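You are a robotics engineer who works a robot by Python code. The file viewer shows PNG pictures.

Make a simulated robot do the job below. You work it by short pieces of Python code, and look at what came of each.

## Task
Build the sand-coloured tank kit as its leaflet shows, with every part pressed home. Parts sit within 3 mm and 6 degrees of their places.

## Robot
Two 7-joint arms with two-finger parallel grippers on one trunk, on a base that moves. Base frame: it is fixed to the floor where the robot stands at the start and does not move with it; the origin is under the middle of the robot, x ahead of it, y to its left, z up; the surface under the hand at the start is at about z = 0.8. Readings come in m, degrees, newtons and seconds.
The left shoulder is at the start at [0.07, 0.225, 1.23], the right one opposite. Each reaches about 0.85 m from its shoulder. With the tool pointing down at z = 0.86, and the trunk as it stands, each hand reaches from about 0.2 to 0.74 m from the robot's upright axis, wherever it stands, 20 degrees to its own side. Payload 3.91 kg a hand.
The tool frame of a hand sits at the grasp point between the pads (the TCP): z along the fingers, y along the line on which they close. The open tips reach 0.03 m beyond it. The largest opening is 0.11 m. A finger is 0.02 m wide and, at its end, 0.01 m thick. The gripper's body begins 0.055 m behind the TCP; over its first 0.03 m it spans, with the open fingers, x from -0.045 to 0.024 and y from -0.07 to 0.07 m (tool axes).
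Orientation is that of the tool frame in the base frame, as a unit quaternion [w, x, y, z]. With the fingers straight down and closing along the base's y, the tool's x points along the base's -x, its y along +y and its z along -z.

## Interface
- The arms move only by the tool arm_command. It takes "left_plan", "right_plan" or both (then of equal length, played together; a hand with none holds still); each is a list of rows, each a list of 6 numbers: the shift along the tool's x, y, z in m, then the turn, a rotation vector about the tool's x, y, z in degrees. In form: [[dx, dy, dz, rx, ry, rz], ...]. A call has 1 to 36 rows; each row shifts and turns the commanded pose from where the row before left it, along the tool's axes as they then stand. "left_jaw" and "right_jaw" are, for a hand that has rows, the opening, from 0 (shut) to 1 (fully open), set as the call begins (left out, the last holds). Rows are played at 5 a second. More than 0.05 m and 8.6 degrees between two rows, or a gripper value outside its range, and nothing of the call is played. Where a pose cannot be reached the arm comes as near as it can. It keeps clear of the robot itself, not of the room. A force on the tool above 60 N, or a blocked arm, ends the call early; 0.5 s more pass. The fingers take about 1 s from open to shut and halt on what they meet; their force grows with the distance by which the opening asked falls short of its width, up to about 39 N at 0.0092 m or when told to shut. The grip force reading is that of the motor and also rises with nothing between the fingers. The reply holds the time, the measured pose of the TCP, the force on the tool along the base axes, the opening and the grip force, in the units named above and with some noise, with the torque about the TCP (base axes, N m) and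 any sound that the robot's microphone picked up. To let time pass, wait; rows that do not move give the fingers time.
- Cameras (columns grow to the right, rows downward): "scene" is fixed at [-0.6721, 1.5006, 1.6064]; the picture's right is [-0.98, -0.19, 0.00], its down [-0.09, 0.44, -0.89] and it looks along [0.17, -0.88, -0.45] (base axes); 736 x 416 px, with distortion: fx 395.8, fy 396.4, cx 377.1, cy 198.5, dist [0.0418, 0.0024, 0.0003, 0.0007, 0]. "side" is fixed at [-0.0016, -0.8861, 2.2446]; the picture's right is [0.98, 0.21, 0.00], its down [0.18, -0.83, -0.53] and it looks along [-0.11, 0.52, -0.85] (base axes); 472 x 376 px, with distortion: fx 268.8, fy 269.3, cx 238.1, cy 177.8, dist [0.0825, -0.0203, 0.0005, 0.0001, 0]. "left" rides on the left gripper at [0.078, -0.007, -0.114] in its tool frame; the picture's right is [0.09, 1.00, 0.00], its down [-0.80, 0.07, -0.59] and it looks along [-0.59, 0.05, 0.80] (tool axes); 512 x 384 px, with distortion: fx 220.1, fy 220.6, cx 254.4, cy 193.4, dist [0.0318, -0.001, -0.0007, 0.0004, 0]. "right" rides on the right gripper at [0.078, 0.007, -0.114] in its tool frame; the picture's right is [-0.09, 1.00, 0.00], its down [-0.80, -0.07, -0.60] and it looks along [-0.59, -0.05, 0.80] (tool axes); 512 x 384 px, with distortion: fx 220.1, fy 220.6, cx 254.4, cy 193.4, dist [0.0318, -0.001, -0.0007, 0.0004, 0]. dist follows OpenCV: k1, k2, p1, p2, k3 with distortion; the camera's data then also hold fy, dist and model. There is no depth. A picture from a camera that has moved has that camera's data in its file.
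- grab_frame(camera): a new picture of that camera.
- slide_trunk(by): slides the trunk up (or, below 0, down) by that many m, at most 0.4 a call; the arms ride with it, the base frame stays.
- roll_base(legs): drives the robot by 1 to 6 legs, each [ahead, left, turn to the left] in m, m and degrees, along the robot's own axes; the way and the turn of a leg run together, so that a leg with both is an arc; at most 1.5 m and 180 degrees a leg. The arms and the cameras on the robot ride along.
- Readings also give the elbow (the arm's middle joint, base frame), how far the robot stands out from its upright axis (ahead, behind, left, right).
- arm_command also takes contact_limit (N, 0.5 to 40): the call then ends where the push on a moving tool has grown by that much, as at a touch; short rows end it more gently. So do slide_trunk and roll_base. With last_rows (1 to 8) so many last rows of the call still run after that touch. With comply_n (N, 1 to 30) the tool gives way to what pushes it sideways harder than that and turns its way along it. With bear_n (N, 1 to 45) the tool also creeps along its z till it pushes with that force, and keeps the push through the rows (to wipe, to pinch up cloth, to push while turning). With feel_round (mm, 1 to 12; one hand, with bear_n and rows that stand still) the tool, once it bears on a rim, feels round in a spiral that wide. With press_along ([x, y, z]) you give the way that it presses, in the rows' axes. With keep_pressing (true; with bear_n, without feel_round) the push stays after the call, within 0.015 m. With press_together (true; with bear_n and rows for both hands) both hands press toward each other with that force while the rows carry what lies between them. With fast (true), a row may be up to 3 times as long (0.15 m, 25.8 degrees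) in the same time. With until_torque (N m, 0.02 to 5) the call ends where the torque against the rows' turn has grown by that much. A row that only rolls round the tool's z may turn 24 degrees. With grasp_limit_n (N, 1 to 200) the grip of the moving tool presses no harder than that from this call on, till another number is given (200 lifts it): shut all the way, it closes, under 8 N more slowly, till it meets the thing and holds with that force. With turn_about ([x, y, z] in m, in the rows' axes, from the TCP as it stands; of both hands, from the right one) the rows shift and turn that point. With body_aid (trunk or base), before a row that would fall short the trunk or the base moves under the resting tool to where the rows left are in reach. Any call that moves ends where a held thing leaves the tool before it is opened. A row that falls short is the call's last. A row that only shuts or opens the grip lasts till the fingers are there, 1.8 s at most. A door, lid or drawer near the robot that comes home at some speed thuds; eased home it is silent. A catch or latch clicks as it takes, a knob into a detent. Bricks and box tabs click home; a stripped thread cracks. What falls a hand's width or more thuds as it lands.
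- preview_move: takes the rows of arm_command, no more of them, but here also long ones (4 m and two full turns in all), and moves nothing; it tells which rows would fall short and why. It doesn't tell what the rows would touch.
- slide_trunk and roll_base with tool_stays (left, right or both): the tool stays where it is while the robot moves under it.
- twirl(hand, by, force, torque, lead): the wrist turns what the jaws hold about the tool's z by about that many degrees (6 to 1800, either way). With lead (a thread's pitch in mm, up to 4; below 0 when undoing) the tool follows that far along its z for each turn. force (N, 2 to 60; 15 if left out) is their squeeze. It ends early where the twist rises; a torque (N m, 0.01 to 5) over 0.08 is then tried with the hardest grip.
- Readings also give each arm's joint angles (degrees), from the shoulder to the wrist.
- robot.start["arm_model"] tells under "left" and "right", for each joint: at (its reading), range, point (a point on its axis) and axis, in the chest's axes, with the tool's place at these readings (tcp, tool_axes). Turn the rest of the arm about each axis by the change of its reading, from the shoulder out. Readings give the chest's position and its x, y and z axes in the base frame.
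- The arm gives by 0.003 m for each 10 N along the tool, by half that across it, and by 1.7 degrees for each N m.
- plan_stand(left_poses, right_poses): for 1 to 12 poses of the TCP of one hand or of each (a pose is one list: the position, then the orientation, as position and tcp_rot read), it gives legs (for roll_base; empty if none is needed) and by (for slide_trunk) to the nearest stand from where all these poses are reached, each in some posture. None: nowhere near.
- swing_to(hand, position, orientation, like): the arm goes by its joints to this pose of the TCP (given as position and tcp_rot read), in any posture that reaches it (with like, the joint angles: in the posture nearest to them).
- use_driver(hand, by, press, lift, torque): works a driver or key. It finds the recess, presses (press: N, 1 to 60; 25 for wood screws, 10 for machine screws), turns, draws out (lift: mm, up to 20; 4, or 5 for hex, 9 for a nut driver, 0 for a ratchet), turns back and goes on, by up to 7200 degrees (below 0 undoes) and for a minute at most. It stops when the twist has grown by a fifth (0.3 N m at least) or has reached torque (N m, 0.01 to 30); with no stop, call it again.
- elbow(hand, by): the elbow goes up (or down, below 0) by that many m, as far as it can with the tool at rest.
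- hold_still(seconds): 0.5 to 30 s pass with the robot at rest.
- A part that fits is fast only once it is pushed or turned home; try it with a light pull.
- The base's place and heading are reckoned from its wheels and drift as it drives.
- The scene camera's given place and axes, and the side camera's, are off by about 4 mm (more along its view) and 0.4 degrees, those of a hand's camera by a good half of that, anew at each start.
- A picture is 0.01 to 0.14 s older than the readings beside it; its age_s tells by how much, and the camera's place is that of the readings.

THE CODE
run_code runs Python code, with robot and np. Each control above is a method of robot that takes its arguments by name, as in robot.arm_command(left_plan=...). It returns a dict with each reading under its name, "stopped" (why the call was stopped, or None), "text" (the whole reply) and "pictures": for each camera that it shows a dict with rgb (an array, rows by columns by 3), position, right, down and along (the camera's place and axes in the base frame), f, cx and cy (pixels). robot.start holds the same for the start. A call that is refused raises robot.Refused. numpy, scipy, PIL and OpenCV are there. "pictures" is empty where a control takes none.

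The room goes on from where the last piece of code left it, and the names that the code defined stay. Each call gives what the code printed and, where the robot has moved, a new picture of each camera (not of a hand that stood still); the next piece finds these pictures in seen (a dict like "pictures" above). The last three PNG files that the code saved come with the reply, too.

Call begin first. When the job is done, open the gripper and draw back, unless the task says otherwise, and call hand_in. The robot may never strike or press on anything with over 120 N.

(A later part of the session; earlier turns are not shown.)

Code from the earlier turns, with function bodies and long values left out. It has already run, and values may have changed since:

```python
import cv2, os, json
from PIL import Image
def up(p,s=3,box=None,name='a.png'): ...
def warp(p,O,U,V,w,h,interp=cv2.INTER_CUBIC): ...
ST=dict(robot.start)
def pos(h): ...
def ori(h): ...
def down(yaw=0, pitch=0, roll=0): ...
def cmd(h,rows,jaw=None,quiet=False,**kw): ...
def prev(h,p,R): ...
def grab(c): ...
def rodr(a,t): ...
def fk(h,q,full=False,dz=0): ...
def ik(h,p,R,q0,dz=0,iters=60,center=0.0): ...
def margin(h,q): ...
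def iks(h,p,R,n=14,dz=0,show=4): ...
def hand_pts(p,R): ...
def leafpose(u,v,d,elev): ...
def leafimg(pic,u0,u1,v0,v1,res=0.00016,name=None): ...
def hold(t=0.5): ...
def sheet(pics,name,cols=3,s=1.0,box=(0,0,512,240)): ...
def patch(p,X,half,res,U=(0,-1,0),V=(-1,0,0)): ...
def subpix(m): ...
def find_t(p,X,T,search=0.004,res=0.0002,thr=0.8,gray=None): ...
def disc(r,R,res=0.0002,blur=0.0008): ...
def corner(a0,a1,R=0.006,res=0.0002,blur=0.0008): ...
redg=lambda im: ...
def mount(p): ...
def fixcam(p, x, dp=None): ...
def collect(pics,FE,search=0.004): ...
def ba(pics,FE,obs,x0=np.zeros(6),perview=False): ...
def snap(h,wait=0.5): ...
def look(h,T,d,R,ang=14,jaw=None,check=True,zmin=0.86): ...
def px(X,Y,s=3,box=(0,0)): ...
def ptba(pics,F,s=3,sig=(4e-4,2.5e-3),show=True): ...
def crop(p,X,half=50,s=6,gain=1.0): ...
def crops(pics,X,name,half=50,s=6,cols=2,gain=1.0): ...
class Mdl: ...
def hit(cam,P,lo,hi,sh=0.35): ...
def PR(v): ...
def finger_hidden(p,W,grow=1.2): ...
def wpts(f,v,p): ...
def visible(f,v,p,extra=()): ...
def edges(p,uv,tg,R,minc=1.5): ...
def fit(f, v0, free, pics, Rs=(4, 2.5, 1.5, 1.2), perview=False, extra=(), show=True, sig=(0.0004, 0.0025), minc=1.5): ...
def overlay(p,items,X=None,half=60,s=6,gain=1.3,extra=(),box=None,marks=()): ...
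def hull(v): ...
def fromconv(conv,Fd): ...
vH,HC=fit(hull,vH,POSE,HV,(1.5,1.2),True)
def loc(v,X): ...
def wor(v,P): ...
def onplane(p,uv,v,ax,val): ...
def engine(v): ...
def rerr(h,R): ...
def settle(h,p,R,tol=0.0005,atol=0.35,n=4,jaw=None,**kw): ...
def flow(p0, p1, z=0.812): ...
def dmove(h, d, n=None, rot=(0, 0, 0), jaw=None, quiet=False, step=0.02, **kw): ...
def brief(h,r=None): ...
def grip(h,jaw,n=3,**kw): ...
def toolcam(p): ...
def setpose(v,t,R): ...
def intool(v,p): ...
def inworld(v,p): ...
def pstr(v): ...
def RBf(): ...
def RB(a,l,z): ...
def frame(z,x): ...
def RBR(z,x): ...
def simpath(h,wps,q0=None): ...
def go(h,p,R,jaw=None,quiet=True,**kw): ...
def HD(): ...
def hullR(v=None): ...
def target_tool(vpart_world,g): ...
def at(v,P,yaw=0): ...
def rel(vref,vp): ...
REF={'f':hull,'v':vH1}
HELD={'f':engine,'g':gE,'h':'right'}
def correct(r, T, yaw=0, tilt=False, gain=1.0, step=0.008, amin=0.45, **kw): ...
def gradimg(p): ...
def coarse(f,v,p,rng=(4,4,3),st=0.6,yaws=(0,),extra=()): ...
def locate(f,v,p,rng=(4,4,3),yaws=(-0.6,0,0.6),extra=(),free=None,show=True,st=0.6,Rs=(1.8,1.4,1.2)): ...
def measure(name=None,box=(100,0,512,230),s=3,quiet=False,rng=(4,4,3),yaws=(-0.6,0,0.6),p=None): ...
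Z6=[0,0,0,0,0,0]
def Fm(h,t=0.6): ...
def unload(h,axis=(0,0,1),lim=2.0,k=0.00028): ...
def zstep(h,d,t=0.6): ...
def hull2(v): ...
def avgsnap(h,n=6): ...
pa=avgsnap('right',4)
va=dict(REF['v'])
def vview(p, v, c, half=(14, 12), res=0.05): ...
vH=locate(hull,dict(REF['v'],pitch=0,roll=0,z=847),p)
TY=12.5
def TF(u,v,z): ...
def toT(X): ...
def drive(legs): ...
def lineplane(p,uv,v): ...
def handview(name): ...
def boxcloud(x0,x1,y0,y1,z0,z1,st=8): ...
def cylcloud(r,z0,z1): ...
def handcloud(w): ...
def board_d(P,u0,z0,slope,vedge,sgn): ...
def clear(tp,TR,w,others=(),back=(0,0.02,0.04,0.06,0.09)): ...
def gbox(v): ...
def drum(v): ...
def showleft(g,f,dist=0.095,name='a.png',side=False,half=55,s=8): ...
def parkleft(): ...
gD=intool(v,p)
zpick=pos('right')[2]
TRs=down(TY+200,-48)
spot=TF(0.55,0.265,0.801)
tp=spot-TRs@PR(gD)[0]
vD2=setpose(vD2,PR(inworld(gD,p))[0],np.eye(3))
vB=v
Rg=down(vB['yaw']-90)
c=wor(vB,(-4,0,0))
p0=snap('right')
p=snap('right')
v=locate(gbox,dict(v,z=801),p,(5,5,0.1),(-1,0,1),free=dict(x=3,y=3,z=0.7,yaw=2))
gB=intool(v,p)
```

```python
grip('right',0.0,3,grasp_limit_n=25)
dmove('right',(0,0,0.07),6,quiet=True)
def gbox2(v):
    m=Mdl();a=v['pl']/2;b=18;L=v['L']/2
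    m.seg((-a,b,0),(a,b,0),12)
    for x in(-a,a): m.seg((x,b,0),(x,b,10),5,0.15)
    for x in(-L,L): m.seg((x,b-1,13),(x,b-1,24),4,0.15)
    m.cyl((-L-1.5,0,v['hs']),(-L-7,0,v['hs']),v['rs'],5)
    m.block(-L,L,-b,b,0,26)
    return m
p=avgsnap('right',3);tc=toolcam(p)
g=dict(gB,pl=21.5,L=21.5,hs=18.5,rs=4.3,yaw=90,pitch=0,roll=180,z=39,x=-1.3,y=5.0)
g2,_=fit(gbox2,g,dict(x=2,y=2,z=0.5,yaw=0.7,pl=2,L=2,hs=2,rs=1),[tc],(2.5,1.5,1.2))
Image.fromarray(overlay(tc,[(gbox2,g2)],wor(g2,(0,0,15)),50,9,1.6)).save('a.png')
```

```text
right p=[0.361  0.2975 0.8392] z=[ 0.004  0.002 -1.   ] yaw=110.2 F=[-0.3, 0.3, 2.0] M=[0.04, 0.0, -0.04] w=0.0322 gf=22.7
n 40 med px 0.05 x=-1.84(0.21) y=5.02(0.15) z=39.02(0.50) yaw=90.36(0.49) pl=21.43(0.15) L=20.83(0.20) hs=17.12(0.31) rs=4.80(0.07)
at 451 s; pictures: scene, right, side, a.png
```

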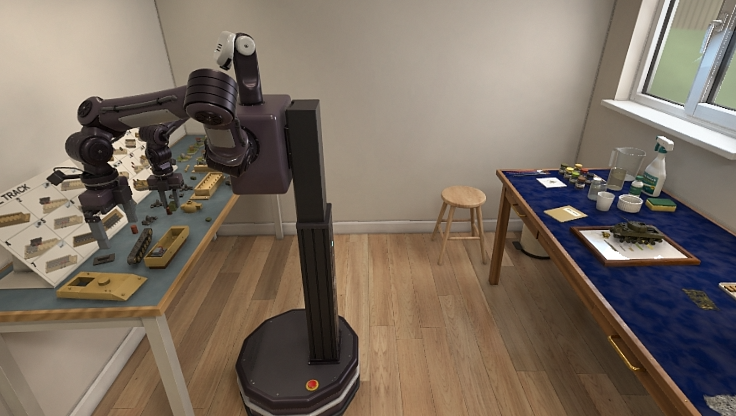

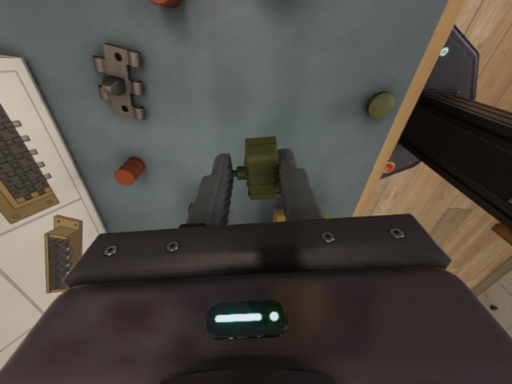

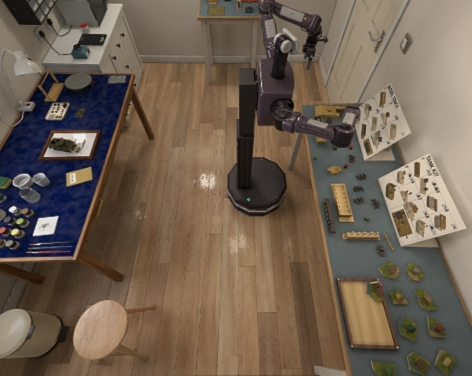

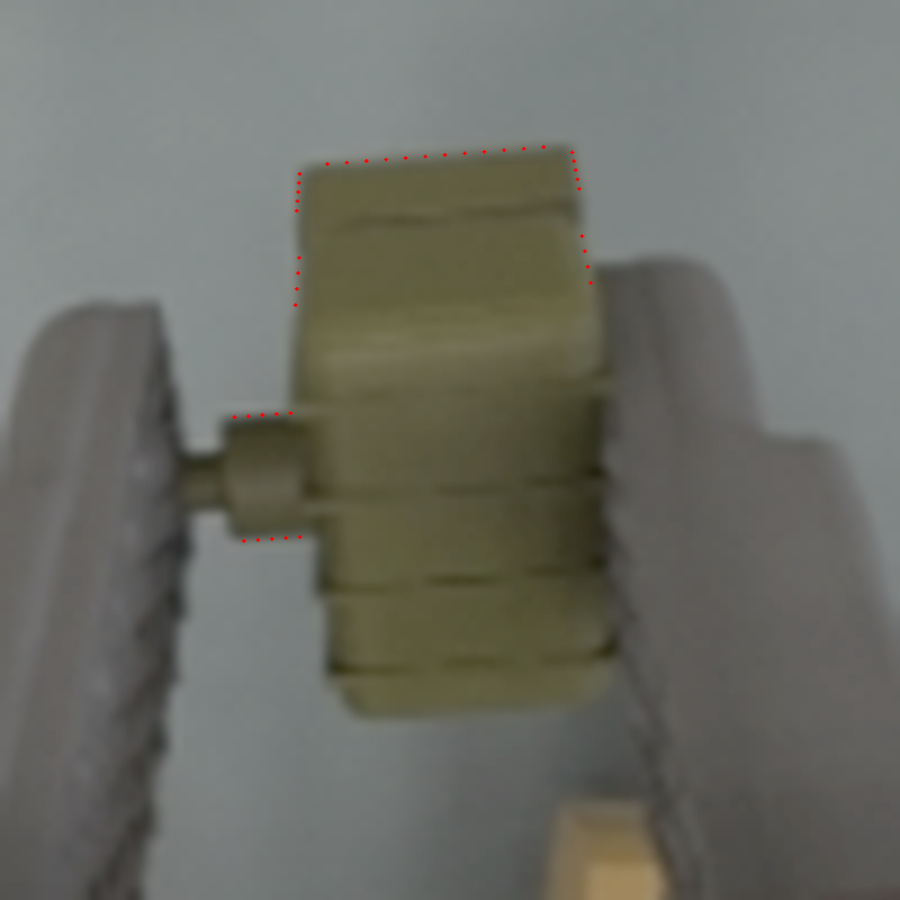

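```python
gB=g2;HELD.update(f=gbox2,g=gB,h='right');REF.update(f=hull,v=vH,z=846.8)
def align(T,yaw=0,tol=0.6,n=5,r=None,axes=(0,1),**kw):
    for i in range(n):
        if r is None: r=measure(quiet=True)
        e=np.array([r['x'],r['y'],r['z']])-T
        if np.linalg.norm(e[list(axes)])<tol and np.abs(e).max()<1.6 and abs((r['yaw']-yaw+180)%360-180)<0.8: break
        correct(r,T,yaw,gain=1.0 if np.linalg.norm(e)>3 else 0.9,step=0.004,**kw);r=None
    return r or measure(quiet=True)
tp,TR=target_tool(at(vH,(160,0,14)),gB)
go('right',pos('right')+[0,0,0.03],ori('right'))
go('right',tp+[0,0,0.03],TR);go('right',tp,TR,step=0.01)
r=measure(rng=(7,7,3),yaws=(-1,-0.5,0,0.5,1))
correct(r,(160,0,-5),contact_limit=4);r=measure(quiet=True)
r=align((160,0,-17.5),r=r,contact_limit=4)
r=measure('a.png',box=(0,0,412,230))
```

```text
n 155 med px 0.08 x=244.54(0.08) y=575.96(0.10) z=847.96(0.12) yaw=-78.56(0.05) pitch=0.12(0.13) roll=-0.08(0.09)
  part in ref: x=160.64 y=-2.70 z=14.14 yaw=-0.05 pitch=-0.07 roll=0.18 F [-0.2, -0.1, -0.3]
  part in ref: x=159.93 y=0.59 z=-5.37 yaw=-0.04 pitch=-0.06 roll=0.19 F [0.0, -0.1, 0.2]
  part in ref: x=159.45 y=-1.03 z=-16.97 yaw=-0.04 pitch=-0.06 roll=0.17 F [-0.3, 0.1, -0.7]
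  part in ref: x=160.76 y=-0.11 z=-17.22 yaw=-0.05 pitch=-0.04 roll=0.17 F [-0.7, -0.2, 0.0]
  part in ref: x=159.25 y=0.70 z=-17.63 yaw=-0.04 pitch=-0.07 roll=0.16 F [0.0, -0.4, 1.3]
  part in ref: x=159.28 y=0.78 z=-17.62 yaw=-0.06 pitch=-0.07 roll=0.16 F [-0.2, -1.0, 0.7]
  part in ref: x=159.37 y=0.72 z=-17.26 yaw=-0.05 pitch=-0.06 roll=0.15 F [-0.5, 0.2, -1.0]
n 157 med px 0.07 x=245.57(0.08) y=575.32(0.10) z=847.29(0.10) yaw=-78.49(0.05) pitch=0.07(0.10) roll=-0.21(0.07)
  part in ref: x=159.36 y=0.70 z=-17.30 yaw=-0.06 pitch=-0.05 roll=0.16 F [0.4, -0.8, -0.8]
at 466 s; pictures: scene, right, side, a.png
```

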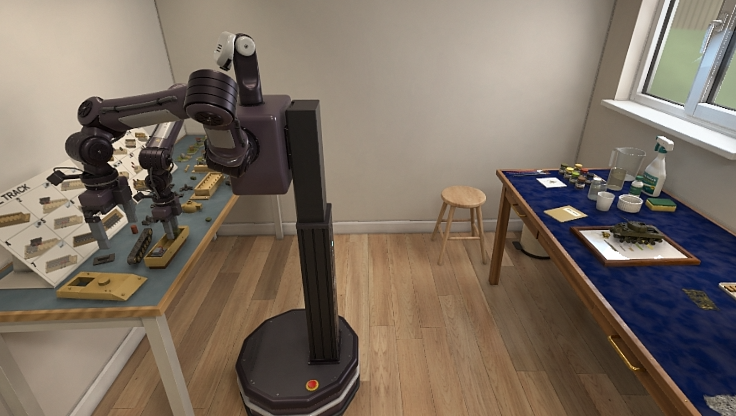

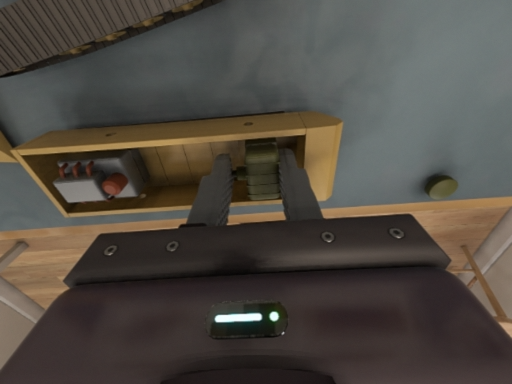

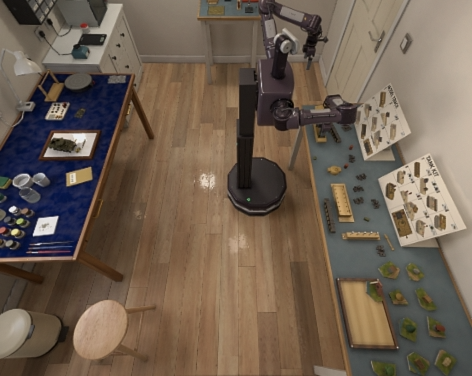

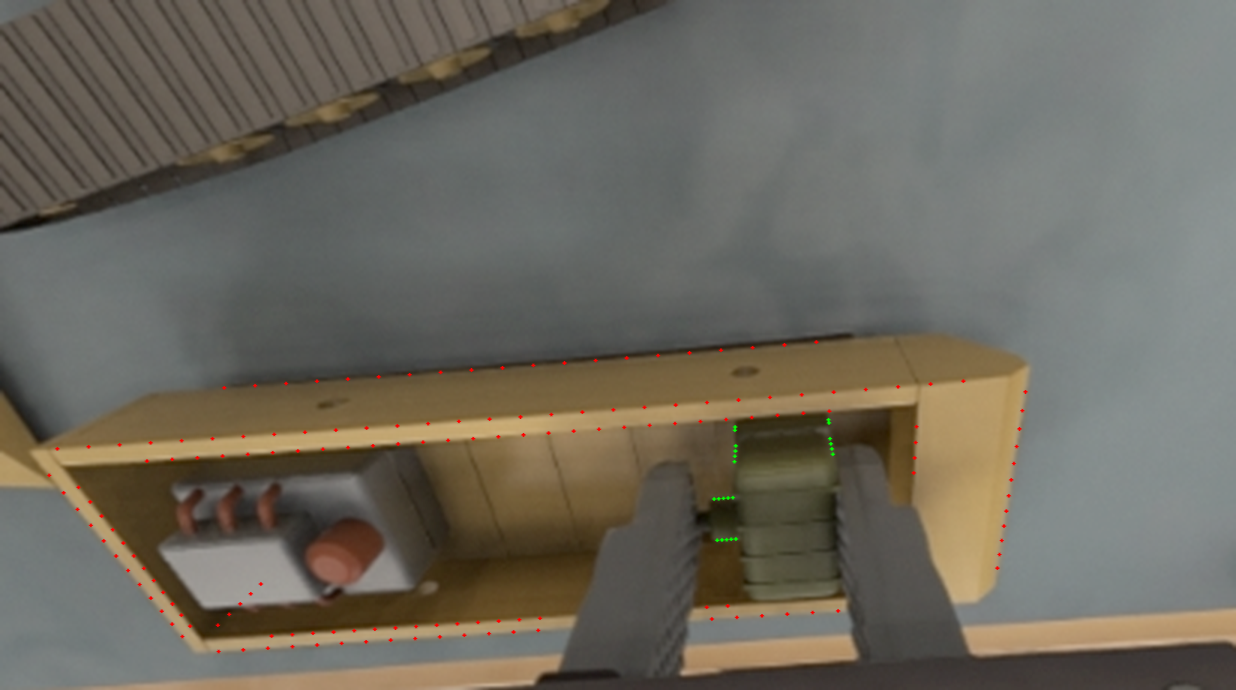

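```python
correct(r,(159.8,0,-20),step=0.001,contact_limit=4)
dmove('right',(0,0,-0.013),13,contact_limit=5)
r=measure(quiet=True)
```

```text
right p=[0.276  0.4227 0.858 ] z=[ 0.002  0.    -1.   ] yaw=191.8 F=[-0.3, 0.9, -0.5] M=[0.04, -0.02, -0.02] w=0.0322 gf=22.4 | stopped in row 12 (right hand): the force on the tool changed by as much as was asked; the commanded pose now lies on the row's line, as far along as the tool got
  part in ref: x=159.88 y=0.68 z=-28.47 yaw=0.48 pitch=0.01 roll=0.10 F [-0.4, 0.3, -0.4]
at 470 s; pictures: scene, right, side
```

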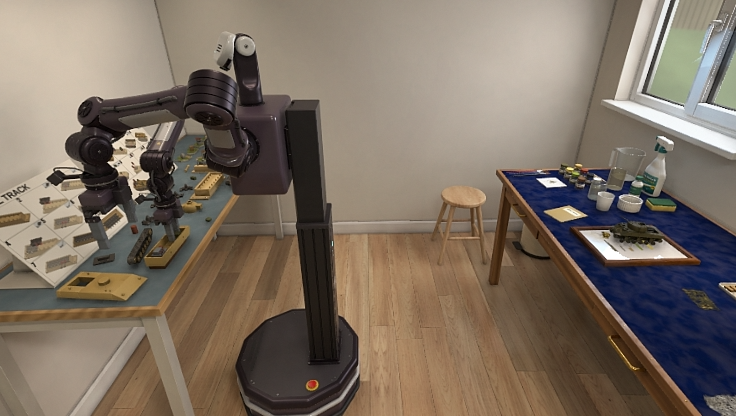

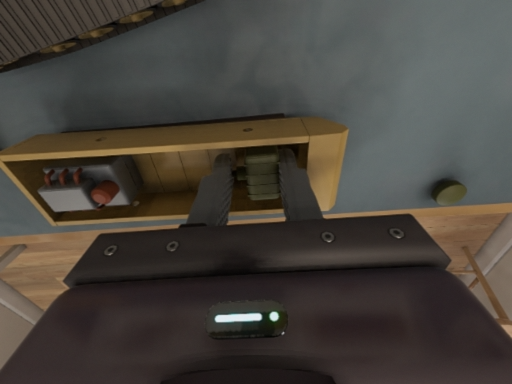

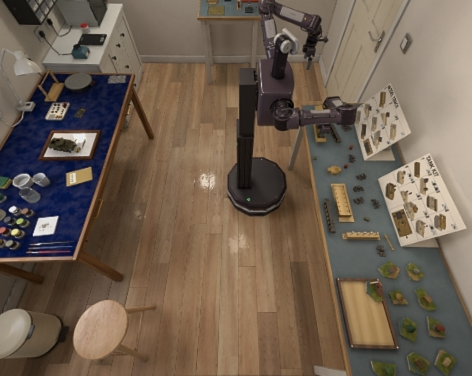

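```python
grip('right',0.0,2,grasp_limit_n=200,quiet=True)
rr=cmd('right',[Z6]*12,bear_n=20);r=measure(quiet=True)
unload('right',lim=4)
r=measure('a.png',box=(0,0,412,230),quiet=True)
```

```text
right p=[0.276  0.4231 0.8576] z=[ 0.    -0.004 -1.   ] yaw=192.3 F=[-0.9, -2.2, 19.5] M=[-0.21, 0.13, 0.01] w=0.0320 gf=37.8
  part in ref: x=159.73 y=0.65 z=-28.74 yaw=0.97 pitch=-0.23 roll=-0.02 F [-1.0, -1.6, 19.3]
unloaded [-0.54  1.61  3.22] [0.2763 0.4226 0.8578]
  part in ref: x=159.86 y=0.62 z=-28.78 yaw=0.88 pitch=0.02 roll=0.01 F [-0.5, 1.3, 3.3]
at 477 s; pictures: scene, side, a.png
```

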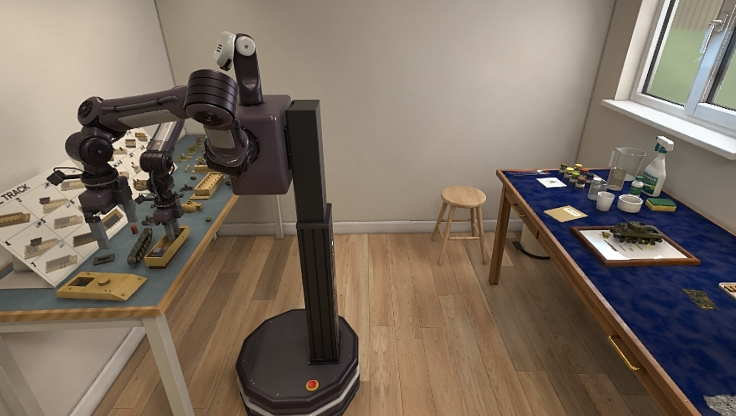

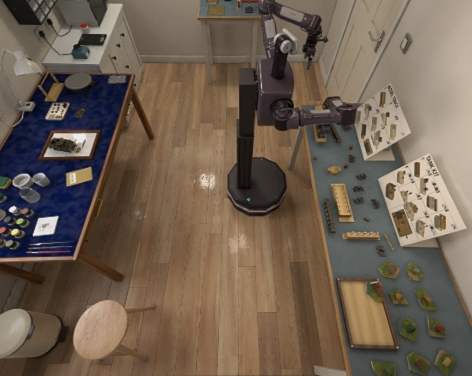

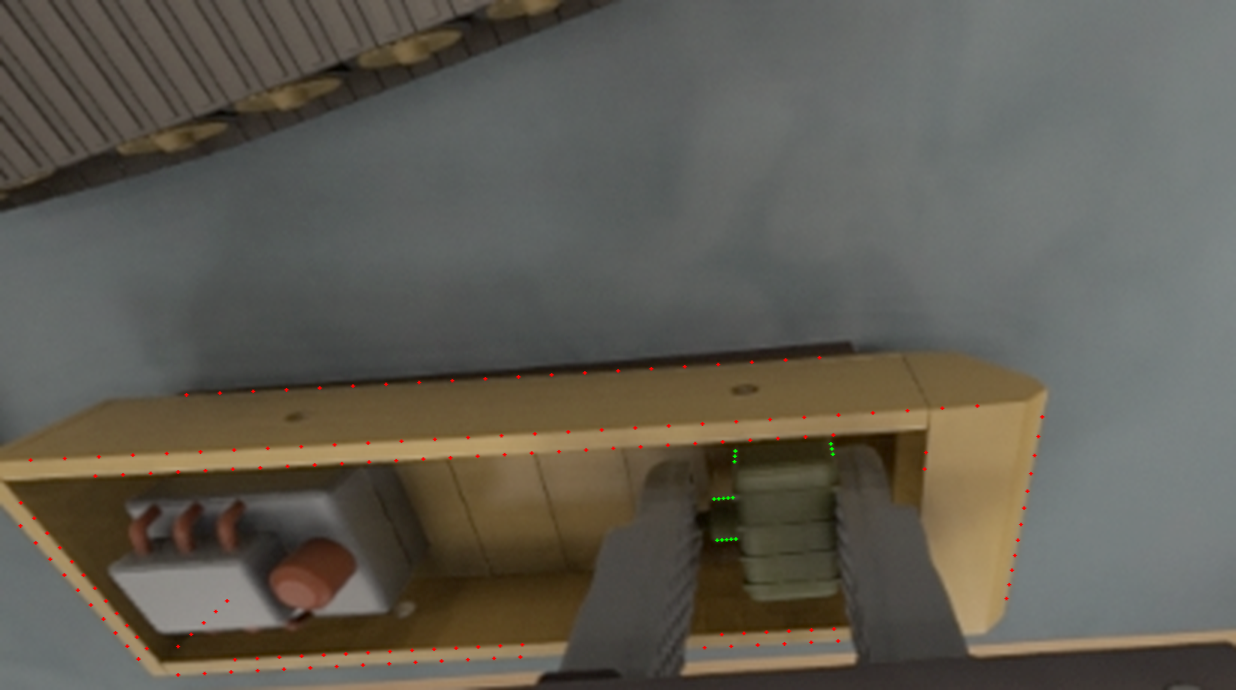

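```python
dmove('right',(0,0,0.014),14,quiet=True);r=measure(quiet=True,rng=(3,3,6))
correct(r,(135,0,-15),step=0.005,contact_limit=4);r=measure(quiet=True)
dmove('right',(0,0,-0.019),15,contact_limit=4)
rr=cmd('right',[Z6]*8,bear_n=10);r=measure(quiet=True)
unload('right',lim=2)
dmove('right',(0,0,0.014),7,quiet=True);r=measure(quiet=True)
```

```text
part in ref: x=158.97 y=0.58 z=-16.17 yaw=0.98 pitch=-0.07 roll=0.06 F [-0.4, 0.9, -0.7]
  part in ref: x=134.25 y=-0.10 z=-15.53 yaw=-0.02 pitch=-0.17 roll=0.39 F [0.3, -0.2, 0.2]
right p=[0.27   0.446  0.8574] z=[ 0.008 -0.001 -1.   ] yaw=191.4 F=[-0.1, -0.3, -0.4] M=[0.02, 0.02, 0.01] w=0.0320 gf=38.2 | stopped in row 12 (right hand): the force on the tool changed by as much as was asked; the commanded pose now lies on the row's line, as far along as the tool got
right p=[0.2714 0.4467 0.8574] z=[ 0.002 -0.004 -1.   ] yaw=191.4 F=[0.0, -1.9, 9.4] M=[-0.09, 0.19, 0.06] w=0.0320 gf=38.3
  part in ref: x=134.47 y=0.20 z=-28.84 yaw=-0.01 pitch=-0.24 roll=0.09 F [-0.5, -0.9, 9.8]
unloaded [ 0.28 -0.24 -0.38] [0.2698 0.4457 0.8573]
  part in ref: x=134.03 y=-0.28 z=-14.67 yaw=-0.08 pitch=-0.12 roll=0.41 F [0.5, 0.4, -0.1]
at 495 s; pictures: scene, right, side
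```

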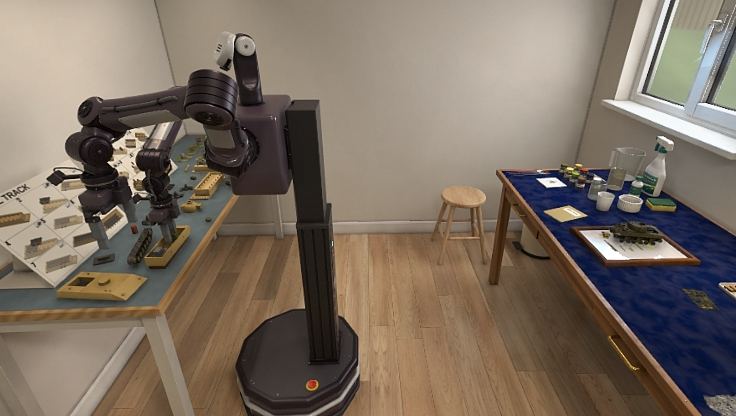

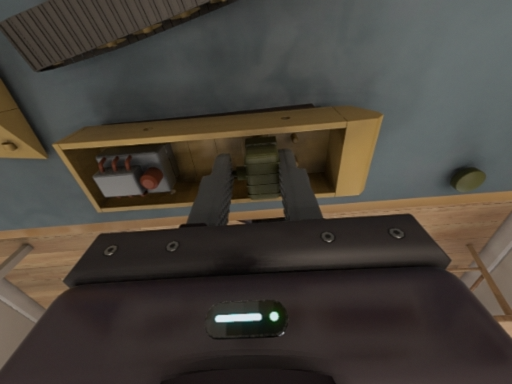

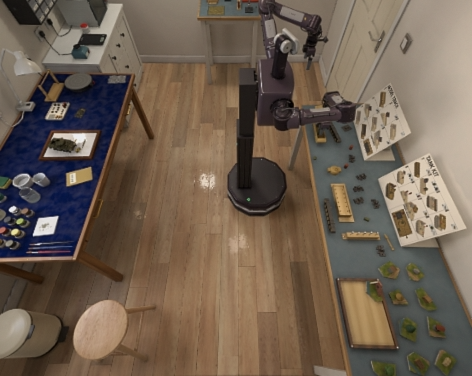

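```python
r=align((159.8,0.6,-15.5),r=r,contact_limit=4,n=3)
correct(r,(159.8,0.6,-18),step=0.001,contact_limit=4)
dmove('right',(0,0,-0.014),14,contact_limit=5)
r=measure(quiet=True)
if r['z']<-25:
    rr=cmd('right',[Z6]*12,bear_n=20);r=measure(quiet=True)
    unload('right',lim=5)
    grip('right',0.039/0.11,5)
    dmove('right',(0,0,0.03),10,quiet=True);dmove('right',(0,0,0.04),3,quiet=True)
    p=look('right',wor(REF['v'],(105,0,-15)),0.21,down(192.5,-8),jaw=1)
    vH=locate(hull,dict(REF['v'],pitch=0,roll=0,z=847),p)
    up(p,4,(60,0,460,200),'a.png')
```

```text
part in ref: x=160.24 y=0.61 z=-14.74 yaw=-0.04 pitch=-0.20 roll=0.40 F [0.3, 0.0, -0.1]
right p=[0.276  0.4202 0.8572] z=[ 0.006 -0.003 -1.   ] yaw=191.4 F=[-0.1, 0.0, 0.7] M=[0.02, 0.03, 0.02] w=0.0320 gf=38.2 | stopped in row 14 (right hand): the force on the tool changed by as much as was asked; the commanded pose now lies on the row's line, as far along as the tool got
  part in ref: x=160.00 y=0.68 z=-28.50 yaw=-0.16 pitch=-0.16 roll=0.38 F [-0.1, 0.7, 0.6]
right p=[0.2769 0.4214 0.8563] z=[-0.     0.002 -1.   ] yaw=191.3 F=[-0.2, -3.0, 19.2] M=[-0.23, 0.1, 0.03] w=0.0320 gf=38.7
  part in ref: x=159.58 y=0.80 z=-28.81 yaw=-0.24 pitch=-0.10 roll=0.14 F [-1.1, -2.2, 18.7]
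unloaded [-0.25 -0.4   3.78] [0.2772 0.4214 0.8565]
right p=[0.2772 0.4213 0.856 ] z=[-0.     0.004 -1.   ] yaw=191.4 F=[-0.4, -0.4, -1.0] M=[-0.01, 0.01, 0.02] w=0.0386 gf=0.1
n 179 med px 0.07 x=243.91(0.05) y=573.10(0.10) z=846.23(0.20) yaw=-78.68(0.02) pitch=-0.13(0.11) roll=0.19(0.14)
at 516 s; pictures: scene, right, side, a.png
```

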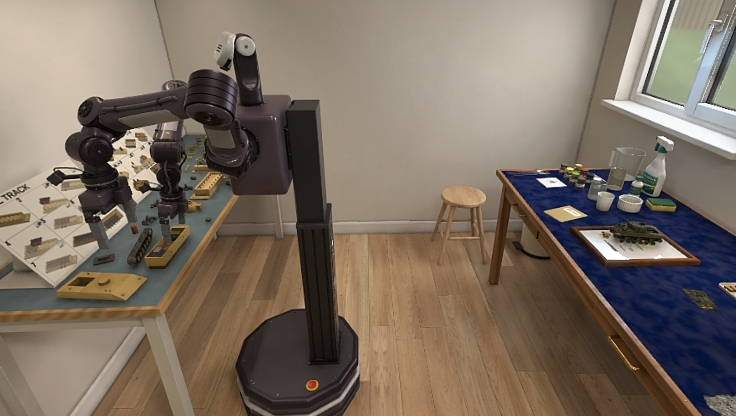

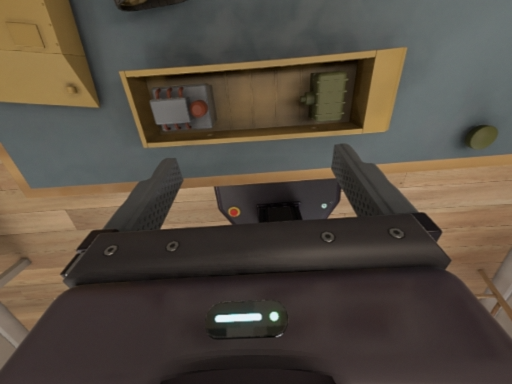

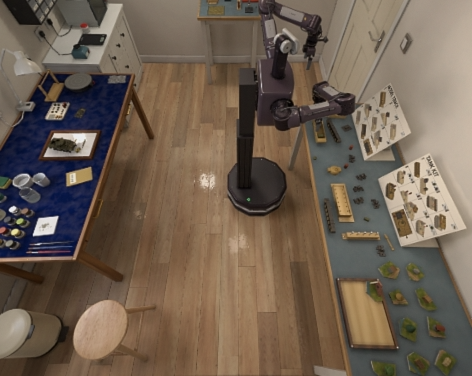

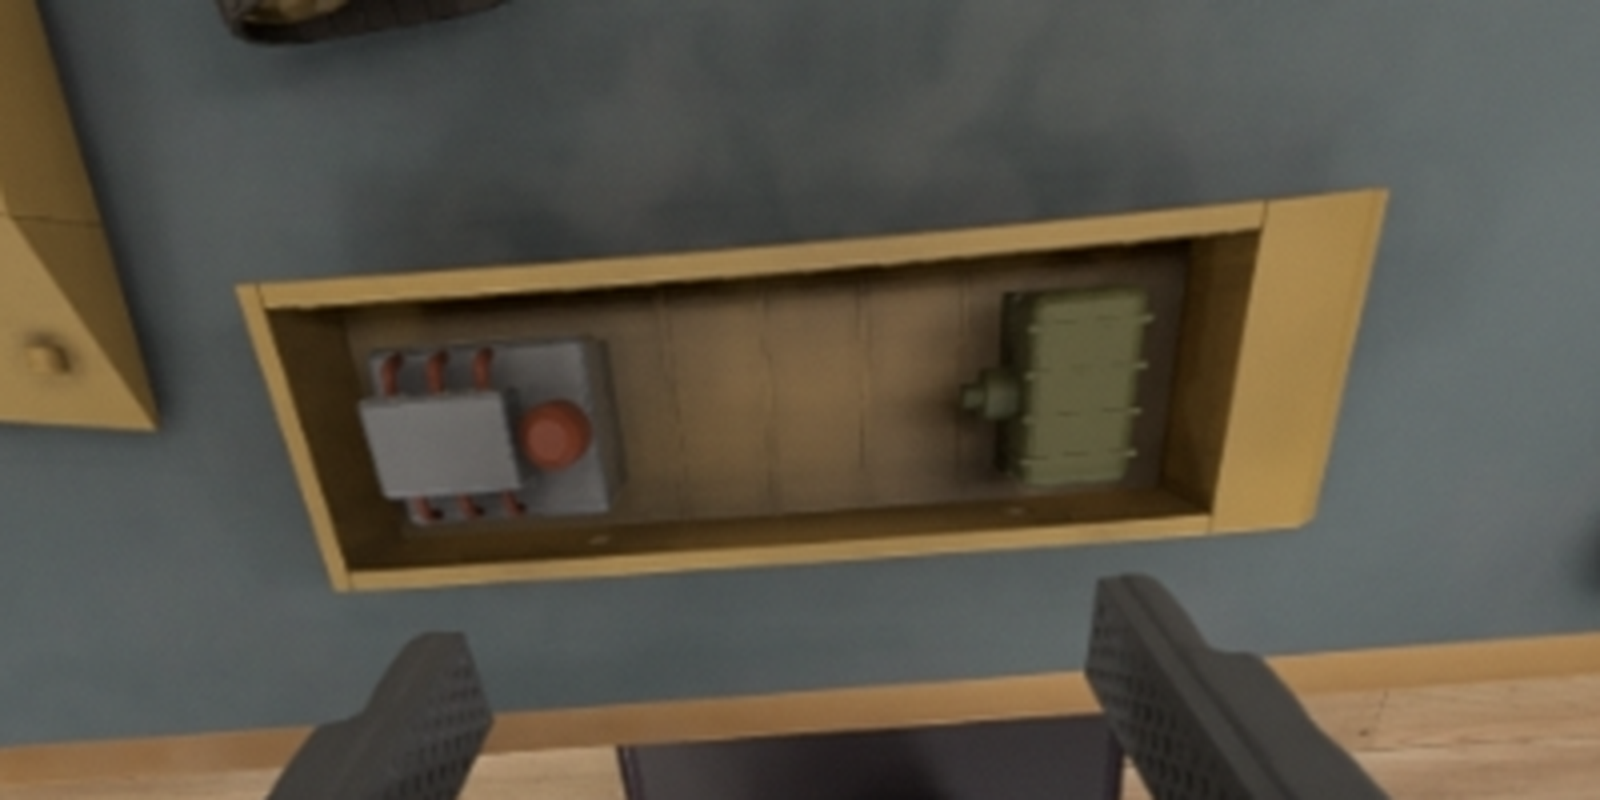

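```python
cA=np.array([0.372,0.493,0.825])
go('right',pos('right')+[0,0,0.04],down(192.5))
TV=[]
TV.append(look('right',cA,0.215,down(203,-10),zmin=0.865))
TV.append(look('right',cA,0.225,down(203,15),ang=22,zmin=0.865))
go('right',pos('right')+[0,0,0.03],down(203,0))
TV.append(look('right',cA,0.225,down(203,-50),ang=12,zmin=0.865))
for i,p in enumerate(TV):
    if p is not None: up(p,3,(0,0,512,220),'abc'[i]+'.png')
print(ST['right_joint angles'])
```

```text
right hand would fall short: row 4 (row 4: the arm would meet the robot's body; short by 0.007 m and 2.0 degrees; the last pose is in reach with the trunk moved by -0.2 m; with body_aid the robot looks for a place from which the rows are in reach)
too low 0.8423290927721807
[107.4, 1.3, -114.9, 86.4, -66.0, 18.7, -15.5]
at 520 s; pictures: scene, right, side, a.png
```

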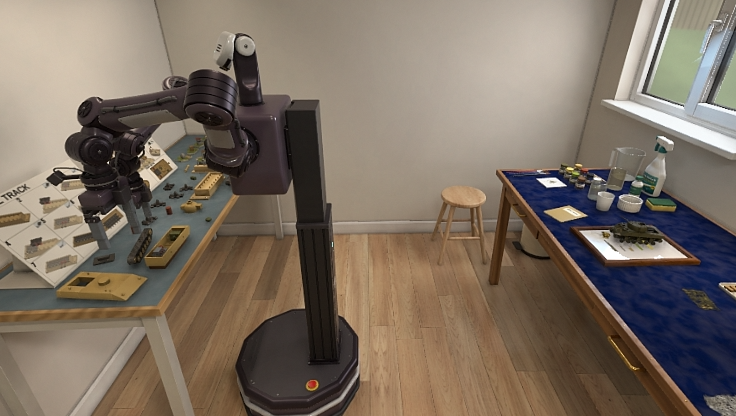

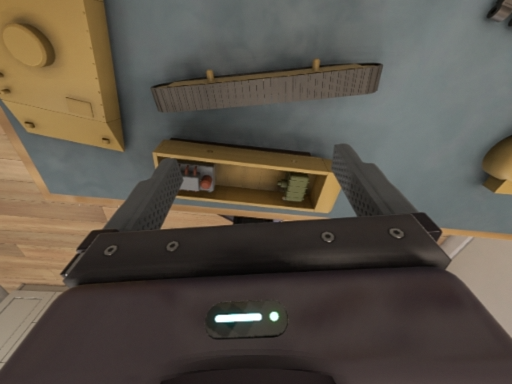

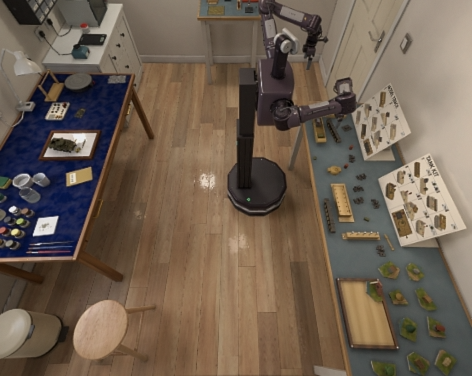

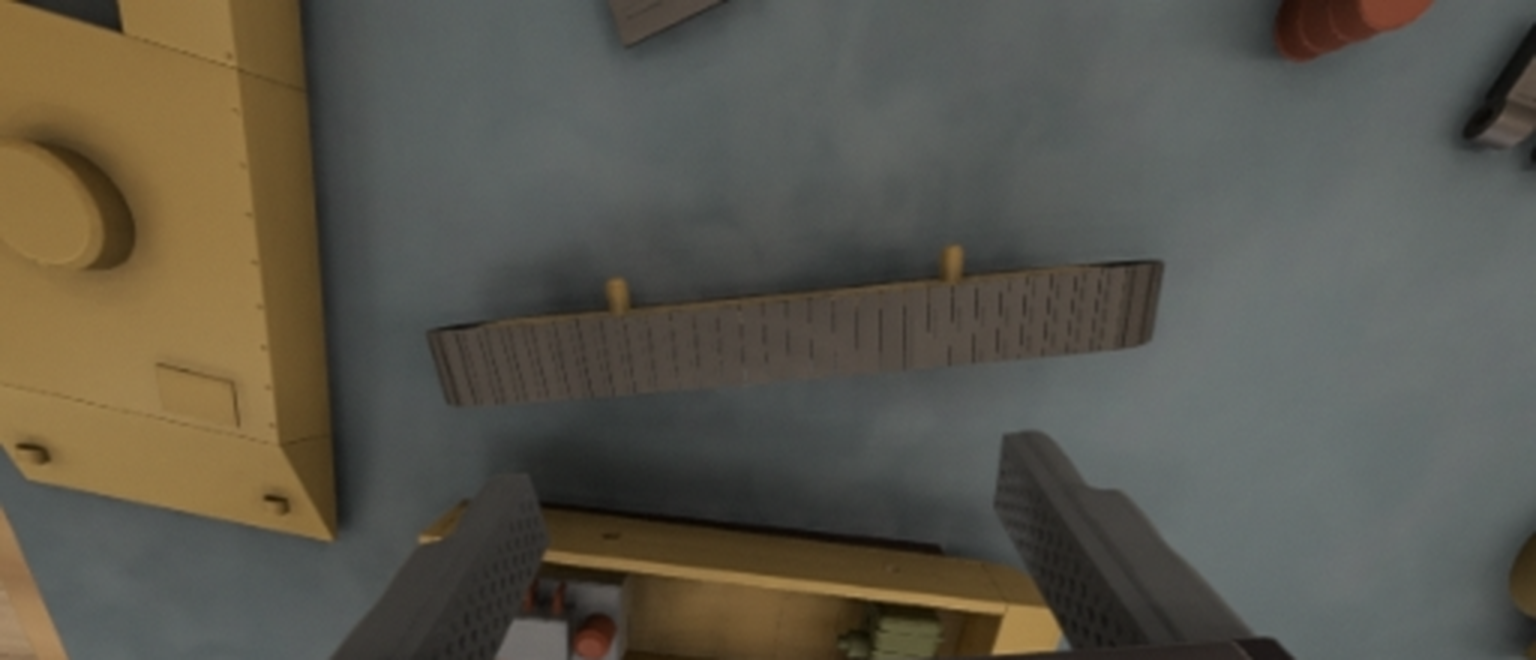

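```python
TV=[TV[0],HC[3],HC[5],HC[4]]
F={'pin1':{0:(617,283),1:(631,272)},'pin2':{0:(953,249),1:(1042,149)},'p1b':{0:(620,311),1:(638,295)},'p2b':{0:(950,279),1:(1040,187)}}
XT,TC=ptba(TV[:2],F)
a=XT['pin2']-XT['pin1'];ty=np.degrees(np.arctan2(a[1],a[0]));print(np.linalg.norm(a),ty)
c=(XT['p1b']+XT['p2b'])/2
vA=dict(x=c[0]*1e3,y=c[1]*1e3,z=800.5,yaw=ty)
def planeview(p,v,ax,val,r0,r1,res=0.16,gain=1.4,grid=10):
    t,R=PR(v)
    if ax==1: U=R[:,0];V=-R[:,2];O=wor(v,(r0[0],val,r1[1]))
    elif ax==2: U=R[:,0];V=-R[:,1];O=wor(v,(r0[0],r1[1],val))
    else: U=R[:,1];V=-R[:,2];O=wor(v,(val,r0[0],r1[1]))
    w=int((r0[1]-r0[0])/res);h=int((r1[1]-r1[0])/res)
    im=warp(p,O,U*res*1e-3,V*res*1e-3,w,h);im=np.ascontiguousarray((255*(im/255.)**(1/gain)).astype(np.uint8))
    if grid:
        A=np.arange(np.ceil(r0[0]/grid)*grid,r0[1],grid);B=np.arange(np.ceil(r1[0]/grid)*grid,r1[1],grid)
        for a in A:
            cv2.putText(im,'%d'%a,(int((a-r0[0])/res)-10,10),0,0.36,(255,255,0),1)
            for b in B: cv2.drawMarker(im,(int(round((a-r0[0])/res)),int(round((r1[1]-b)/res))),(0,255,255),cv2.MARKER_CROSS,4,1)
        for b in B: cv2.putText(im,'%d'%b,(1,int((r1[1]-b)/res)+4),0,0.36,(255,255,0),1)
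    return im
sheet([planeview(TC[0],vA,2,40,(-120,120),(-35,20)),planeview(TC[1],vA,1,0,(-120,120),(-5,50)),planeview(TV[2],vA,1,-23,(-120,120),(-5,50))],'a.png',1)
vh0=dict(vH);vh0.update(x=243.15,y=577.47,z=847.12,yaw=-77.82,pitch=0,roll=0)
sheet([planeview(HC[3],vh0,1,29,(-10,220),(-52,5)),planeview(HC[5],vh0,1,-29,(-10,220),(-52,5)),planeview(pa,va,1,-25,(-10,220),(-52,5))],'b.png',1)
```

```text
pin1 [0.3599 0.5397 0.8269] maxres 0.1
pin2 [0.3982 0.4516 0.827 ] maxres 0.1
p1b [0.3525 0.5381 0.825 ] maxres 0.6
p2b [0.3912 0.4488 0.8279] maxres 0.5
0.09614324705772488 -66.51326072927806
at 520 s; pictures: a.png, b.png
```

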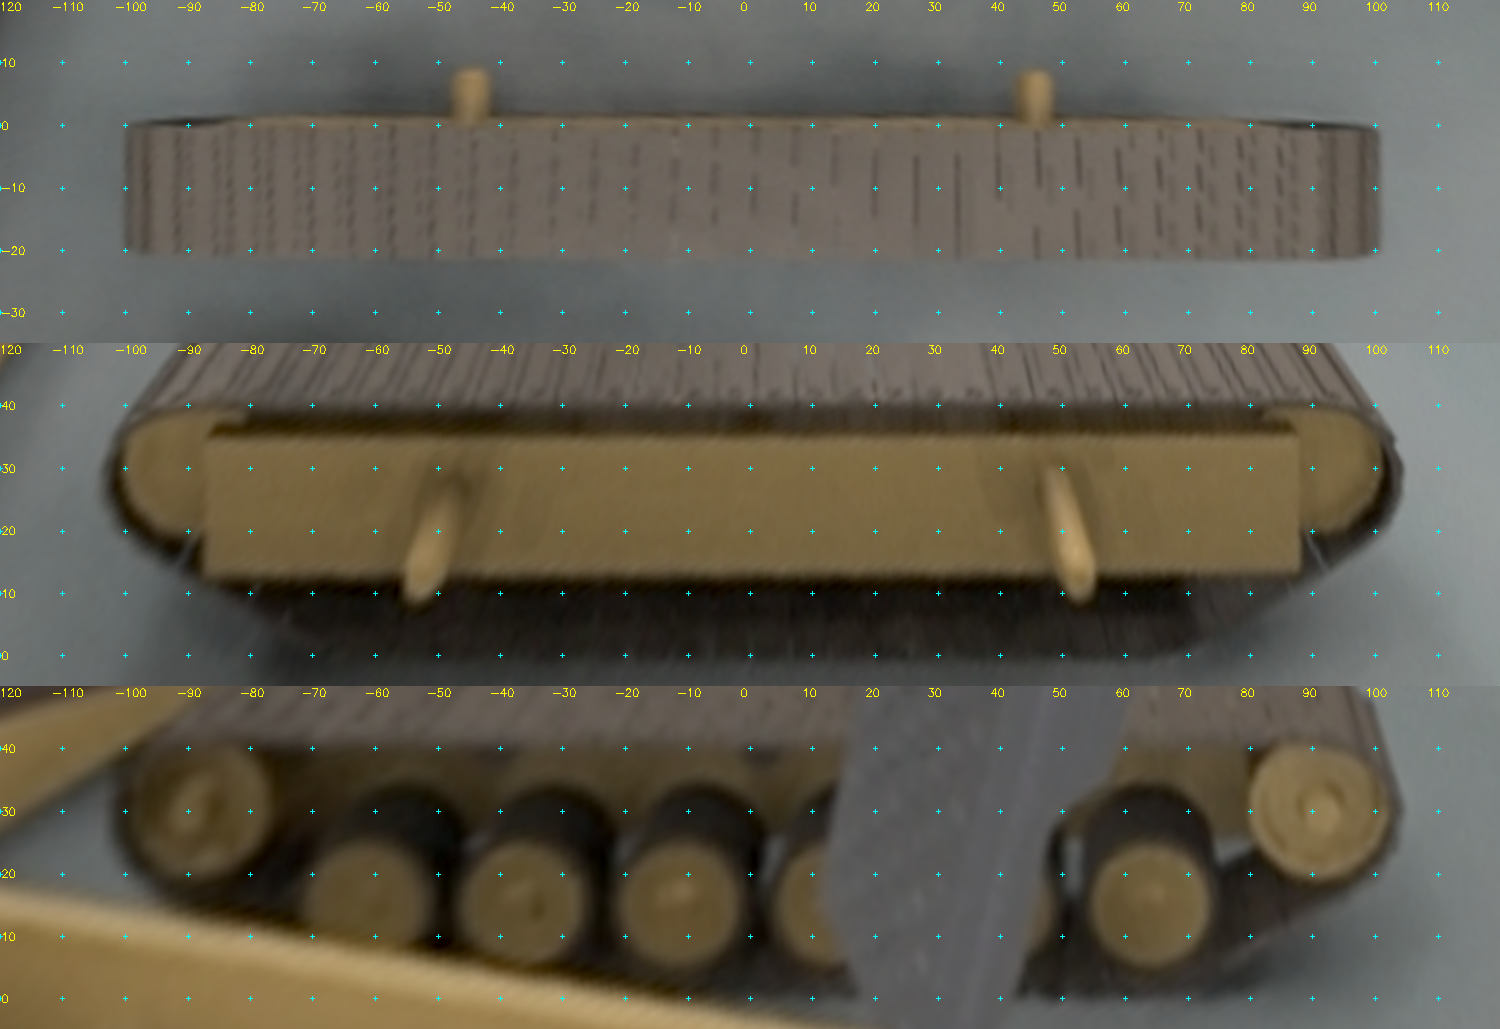

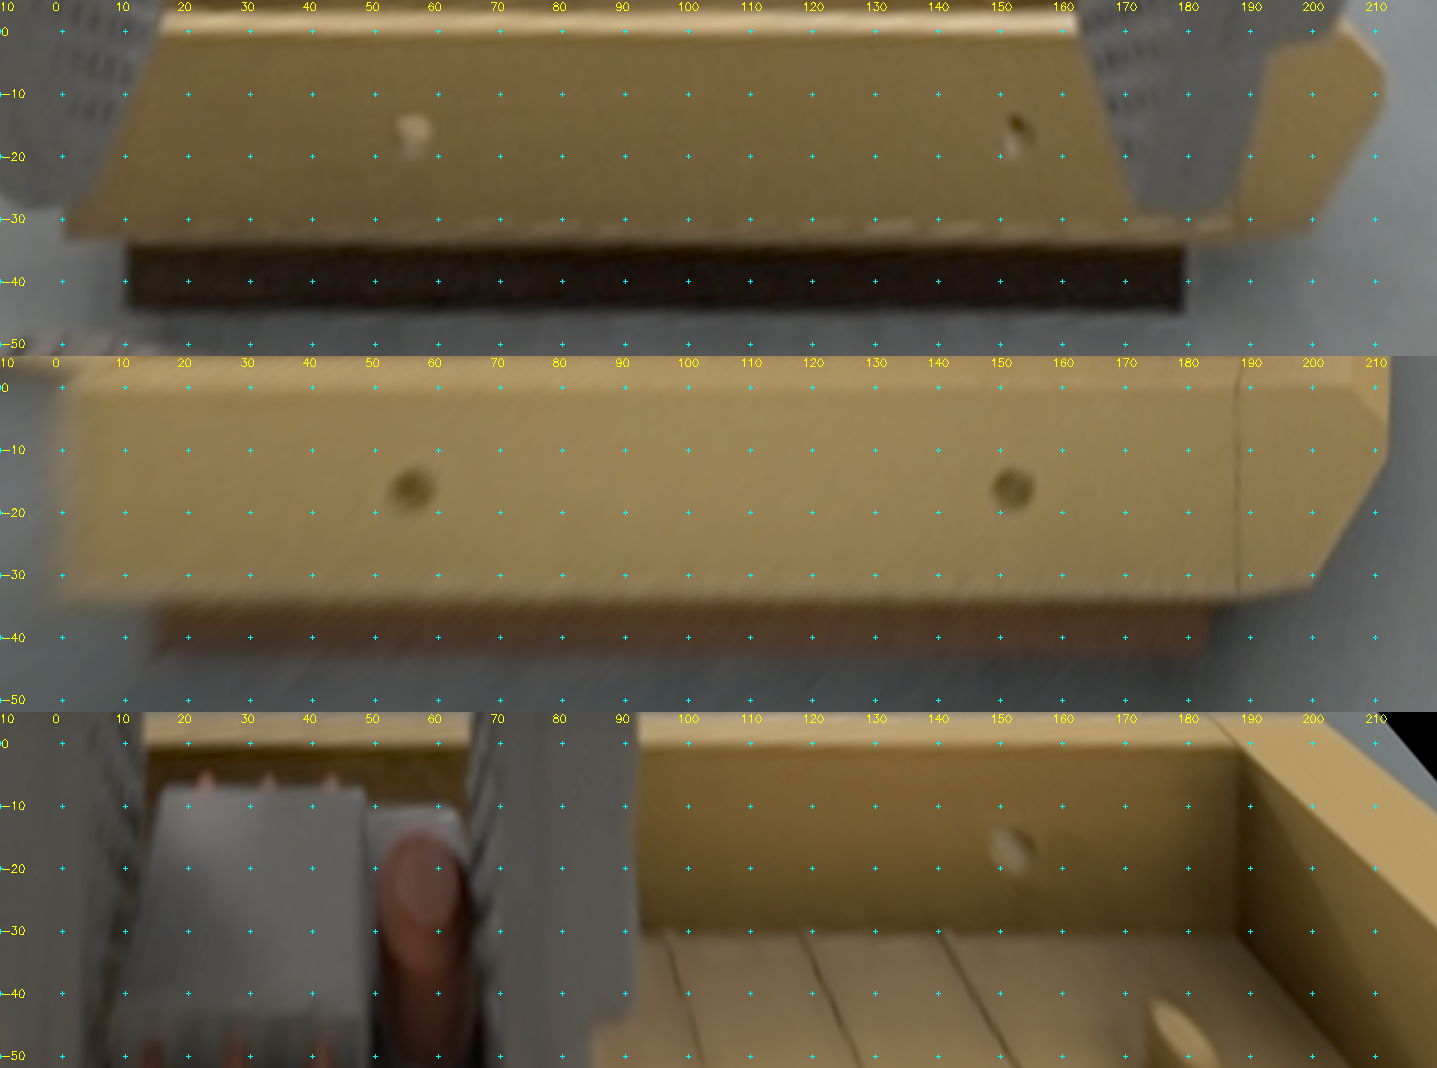

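```python
def track(v):
    m=Mdl();W=v['W'];H=v['H'];g=v['g'];E=v['E'];R=v['R'];zc=H-R
    for y in(-g,-g-W):
        m.seg((-E+R,y,H),(E-R,y,H),24,0.03);m.seg((-62,y,0),(62,y,0),14)
    m.cyl((-E+R,-g,zc),(-E+R,-g-W,zc),R,5);m.cyl((E-R,-g,zc),(E-R,-g-W,zc),R,5)
    m.seg((-v['PL'],0,v['p0']),(v['PL'],0,v['p0']),16);m.seg((-v['PL'],0,v['p1']),(v['PL'],0,v['p1']),16)
    for s in(-1,1):
        m.seg((s*v['PL'],0,v['p0']),(s*v['PL'],0,v['p1']),4)
        m.cyl((s*48,2,v['zp']),(s*48,v['lp']-1.5,v['zp']),v['rp'],5)
        m.circ((s*48,v['lp']-0.3,v['zp']),v['rp']-0.9,1,8)
        m.block(s*48-2.2,s*48+2.2,0,v['lp']-0.3,v['zp']-2.2,v['zp']+2.2)
    m.block(-E+R,E-R,-g-W,-g,H-3,H);m.block(-E+2,E-2,-g-W,-g,zc-5,zc+5);m.block(-E+R,E-R,-g-W,-g,16,H);m.block(-66,66,-g-W,-g,0,20);m.block(-v['PL'],v['PL'],-3,0,v['p0'],v['p1'])
    return m
def stand(v):
    m=Mdl();m.box(v['a'],v['b'],-v['w']/2,v['w']/2,-v['d'],-34,12,3);return m
vS=dict(vh0,a=12,b=182,w=52,d=47)
vS,_=fit(stand,vS,dict(a=3,b=3,w=4,d=3),[HC[3],HC[5]],(2.5,1.5,1.2),extra=[(hull,vh0)])
vA.update(W=22,H=42,g=1,E=104,R=13,PL=87,p0=13,p1=35.5,zp=27.5,lp=9.5,rp=2.8)
TV2=[HC[3],HC[5],HC[4],TV[0]]
vA,TC=fit(track,vA,dict(x=3,y=3,z=2,yaw=1,W=2,H=3,g=1,E=2,R=1,PL=2,p0=2,p1=2,zp=2,lp=2,rp=.5),TV2,(2.5,1.8,1.2,1.2),True,extra=[(hull,vh0)],sig=(3e-4,1e-3))
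sheet([overlay(TC[0],[(track,vA),(stand,vS)],box=(130,10,470,170),s=4,extra=[(hull,vh0)]),overlay(TC[3],[(track,vA)],box=(100,40,440,200),s=4),overlay(TC[1],[(track,vA),(stand,vS)],box=(50,60,390,220),s=4,extra=[(hull,vh0)])],'a.png',1)
```

```text
n 29 med px 0.07 a=8.71(0.31) b=180.89(0.28) w=52.66(0.64) d=47.73(0.41)
n 306 med px 0.15 x=371.70(0.31) y=492.98(0.22) z=800.50(0.28) yaw=-66.61(0.05) W=21.51(0.09) H=41.10(0.15) g=-0.48(0.27) E=105.09(0.14) R=13.23(0.30) PL=87.65(0.30) p0=13.16(0.56) p1=35.50(2.00) zp=26.77(0.24) lp=9.00(0.27) rp=2.87(0.05)
at 520 s; pictures: a.png
```

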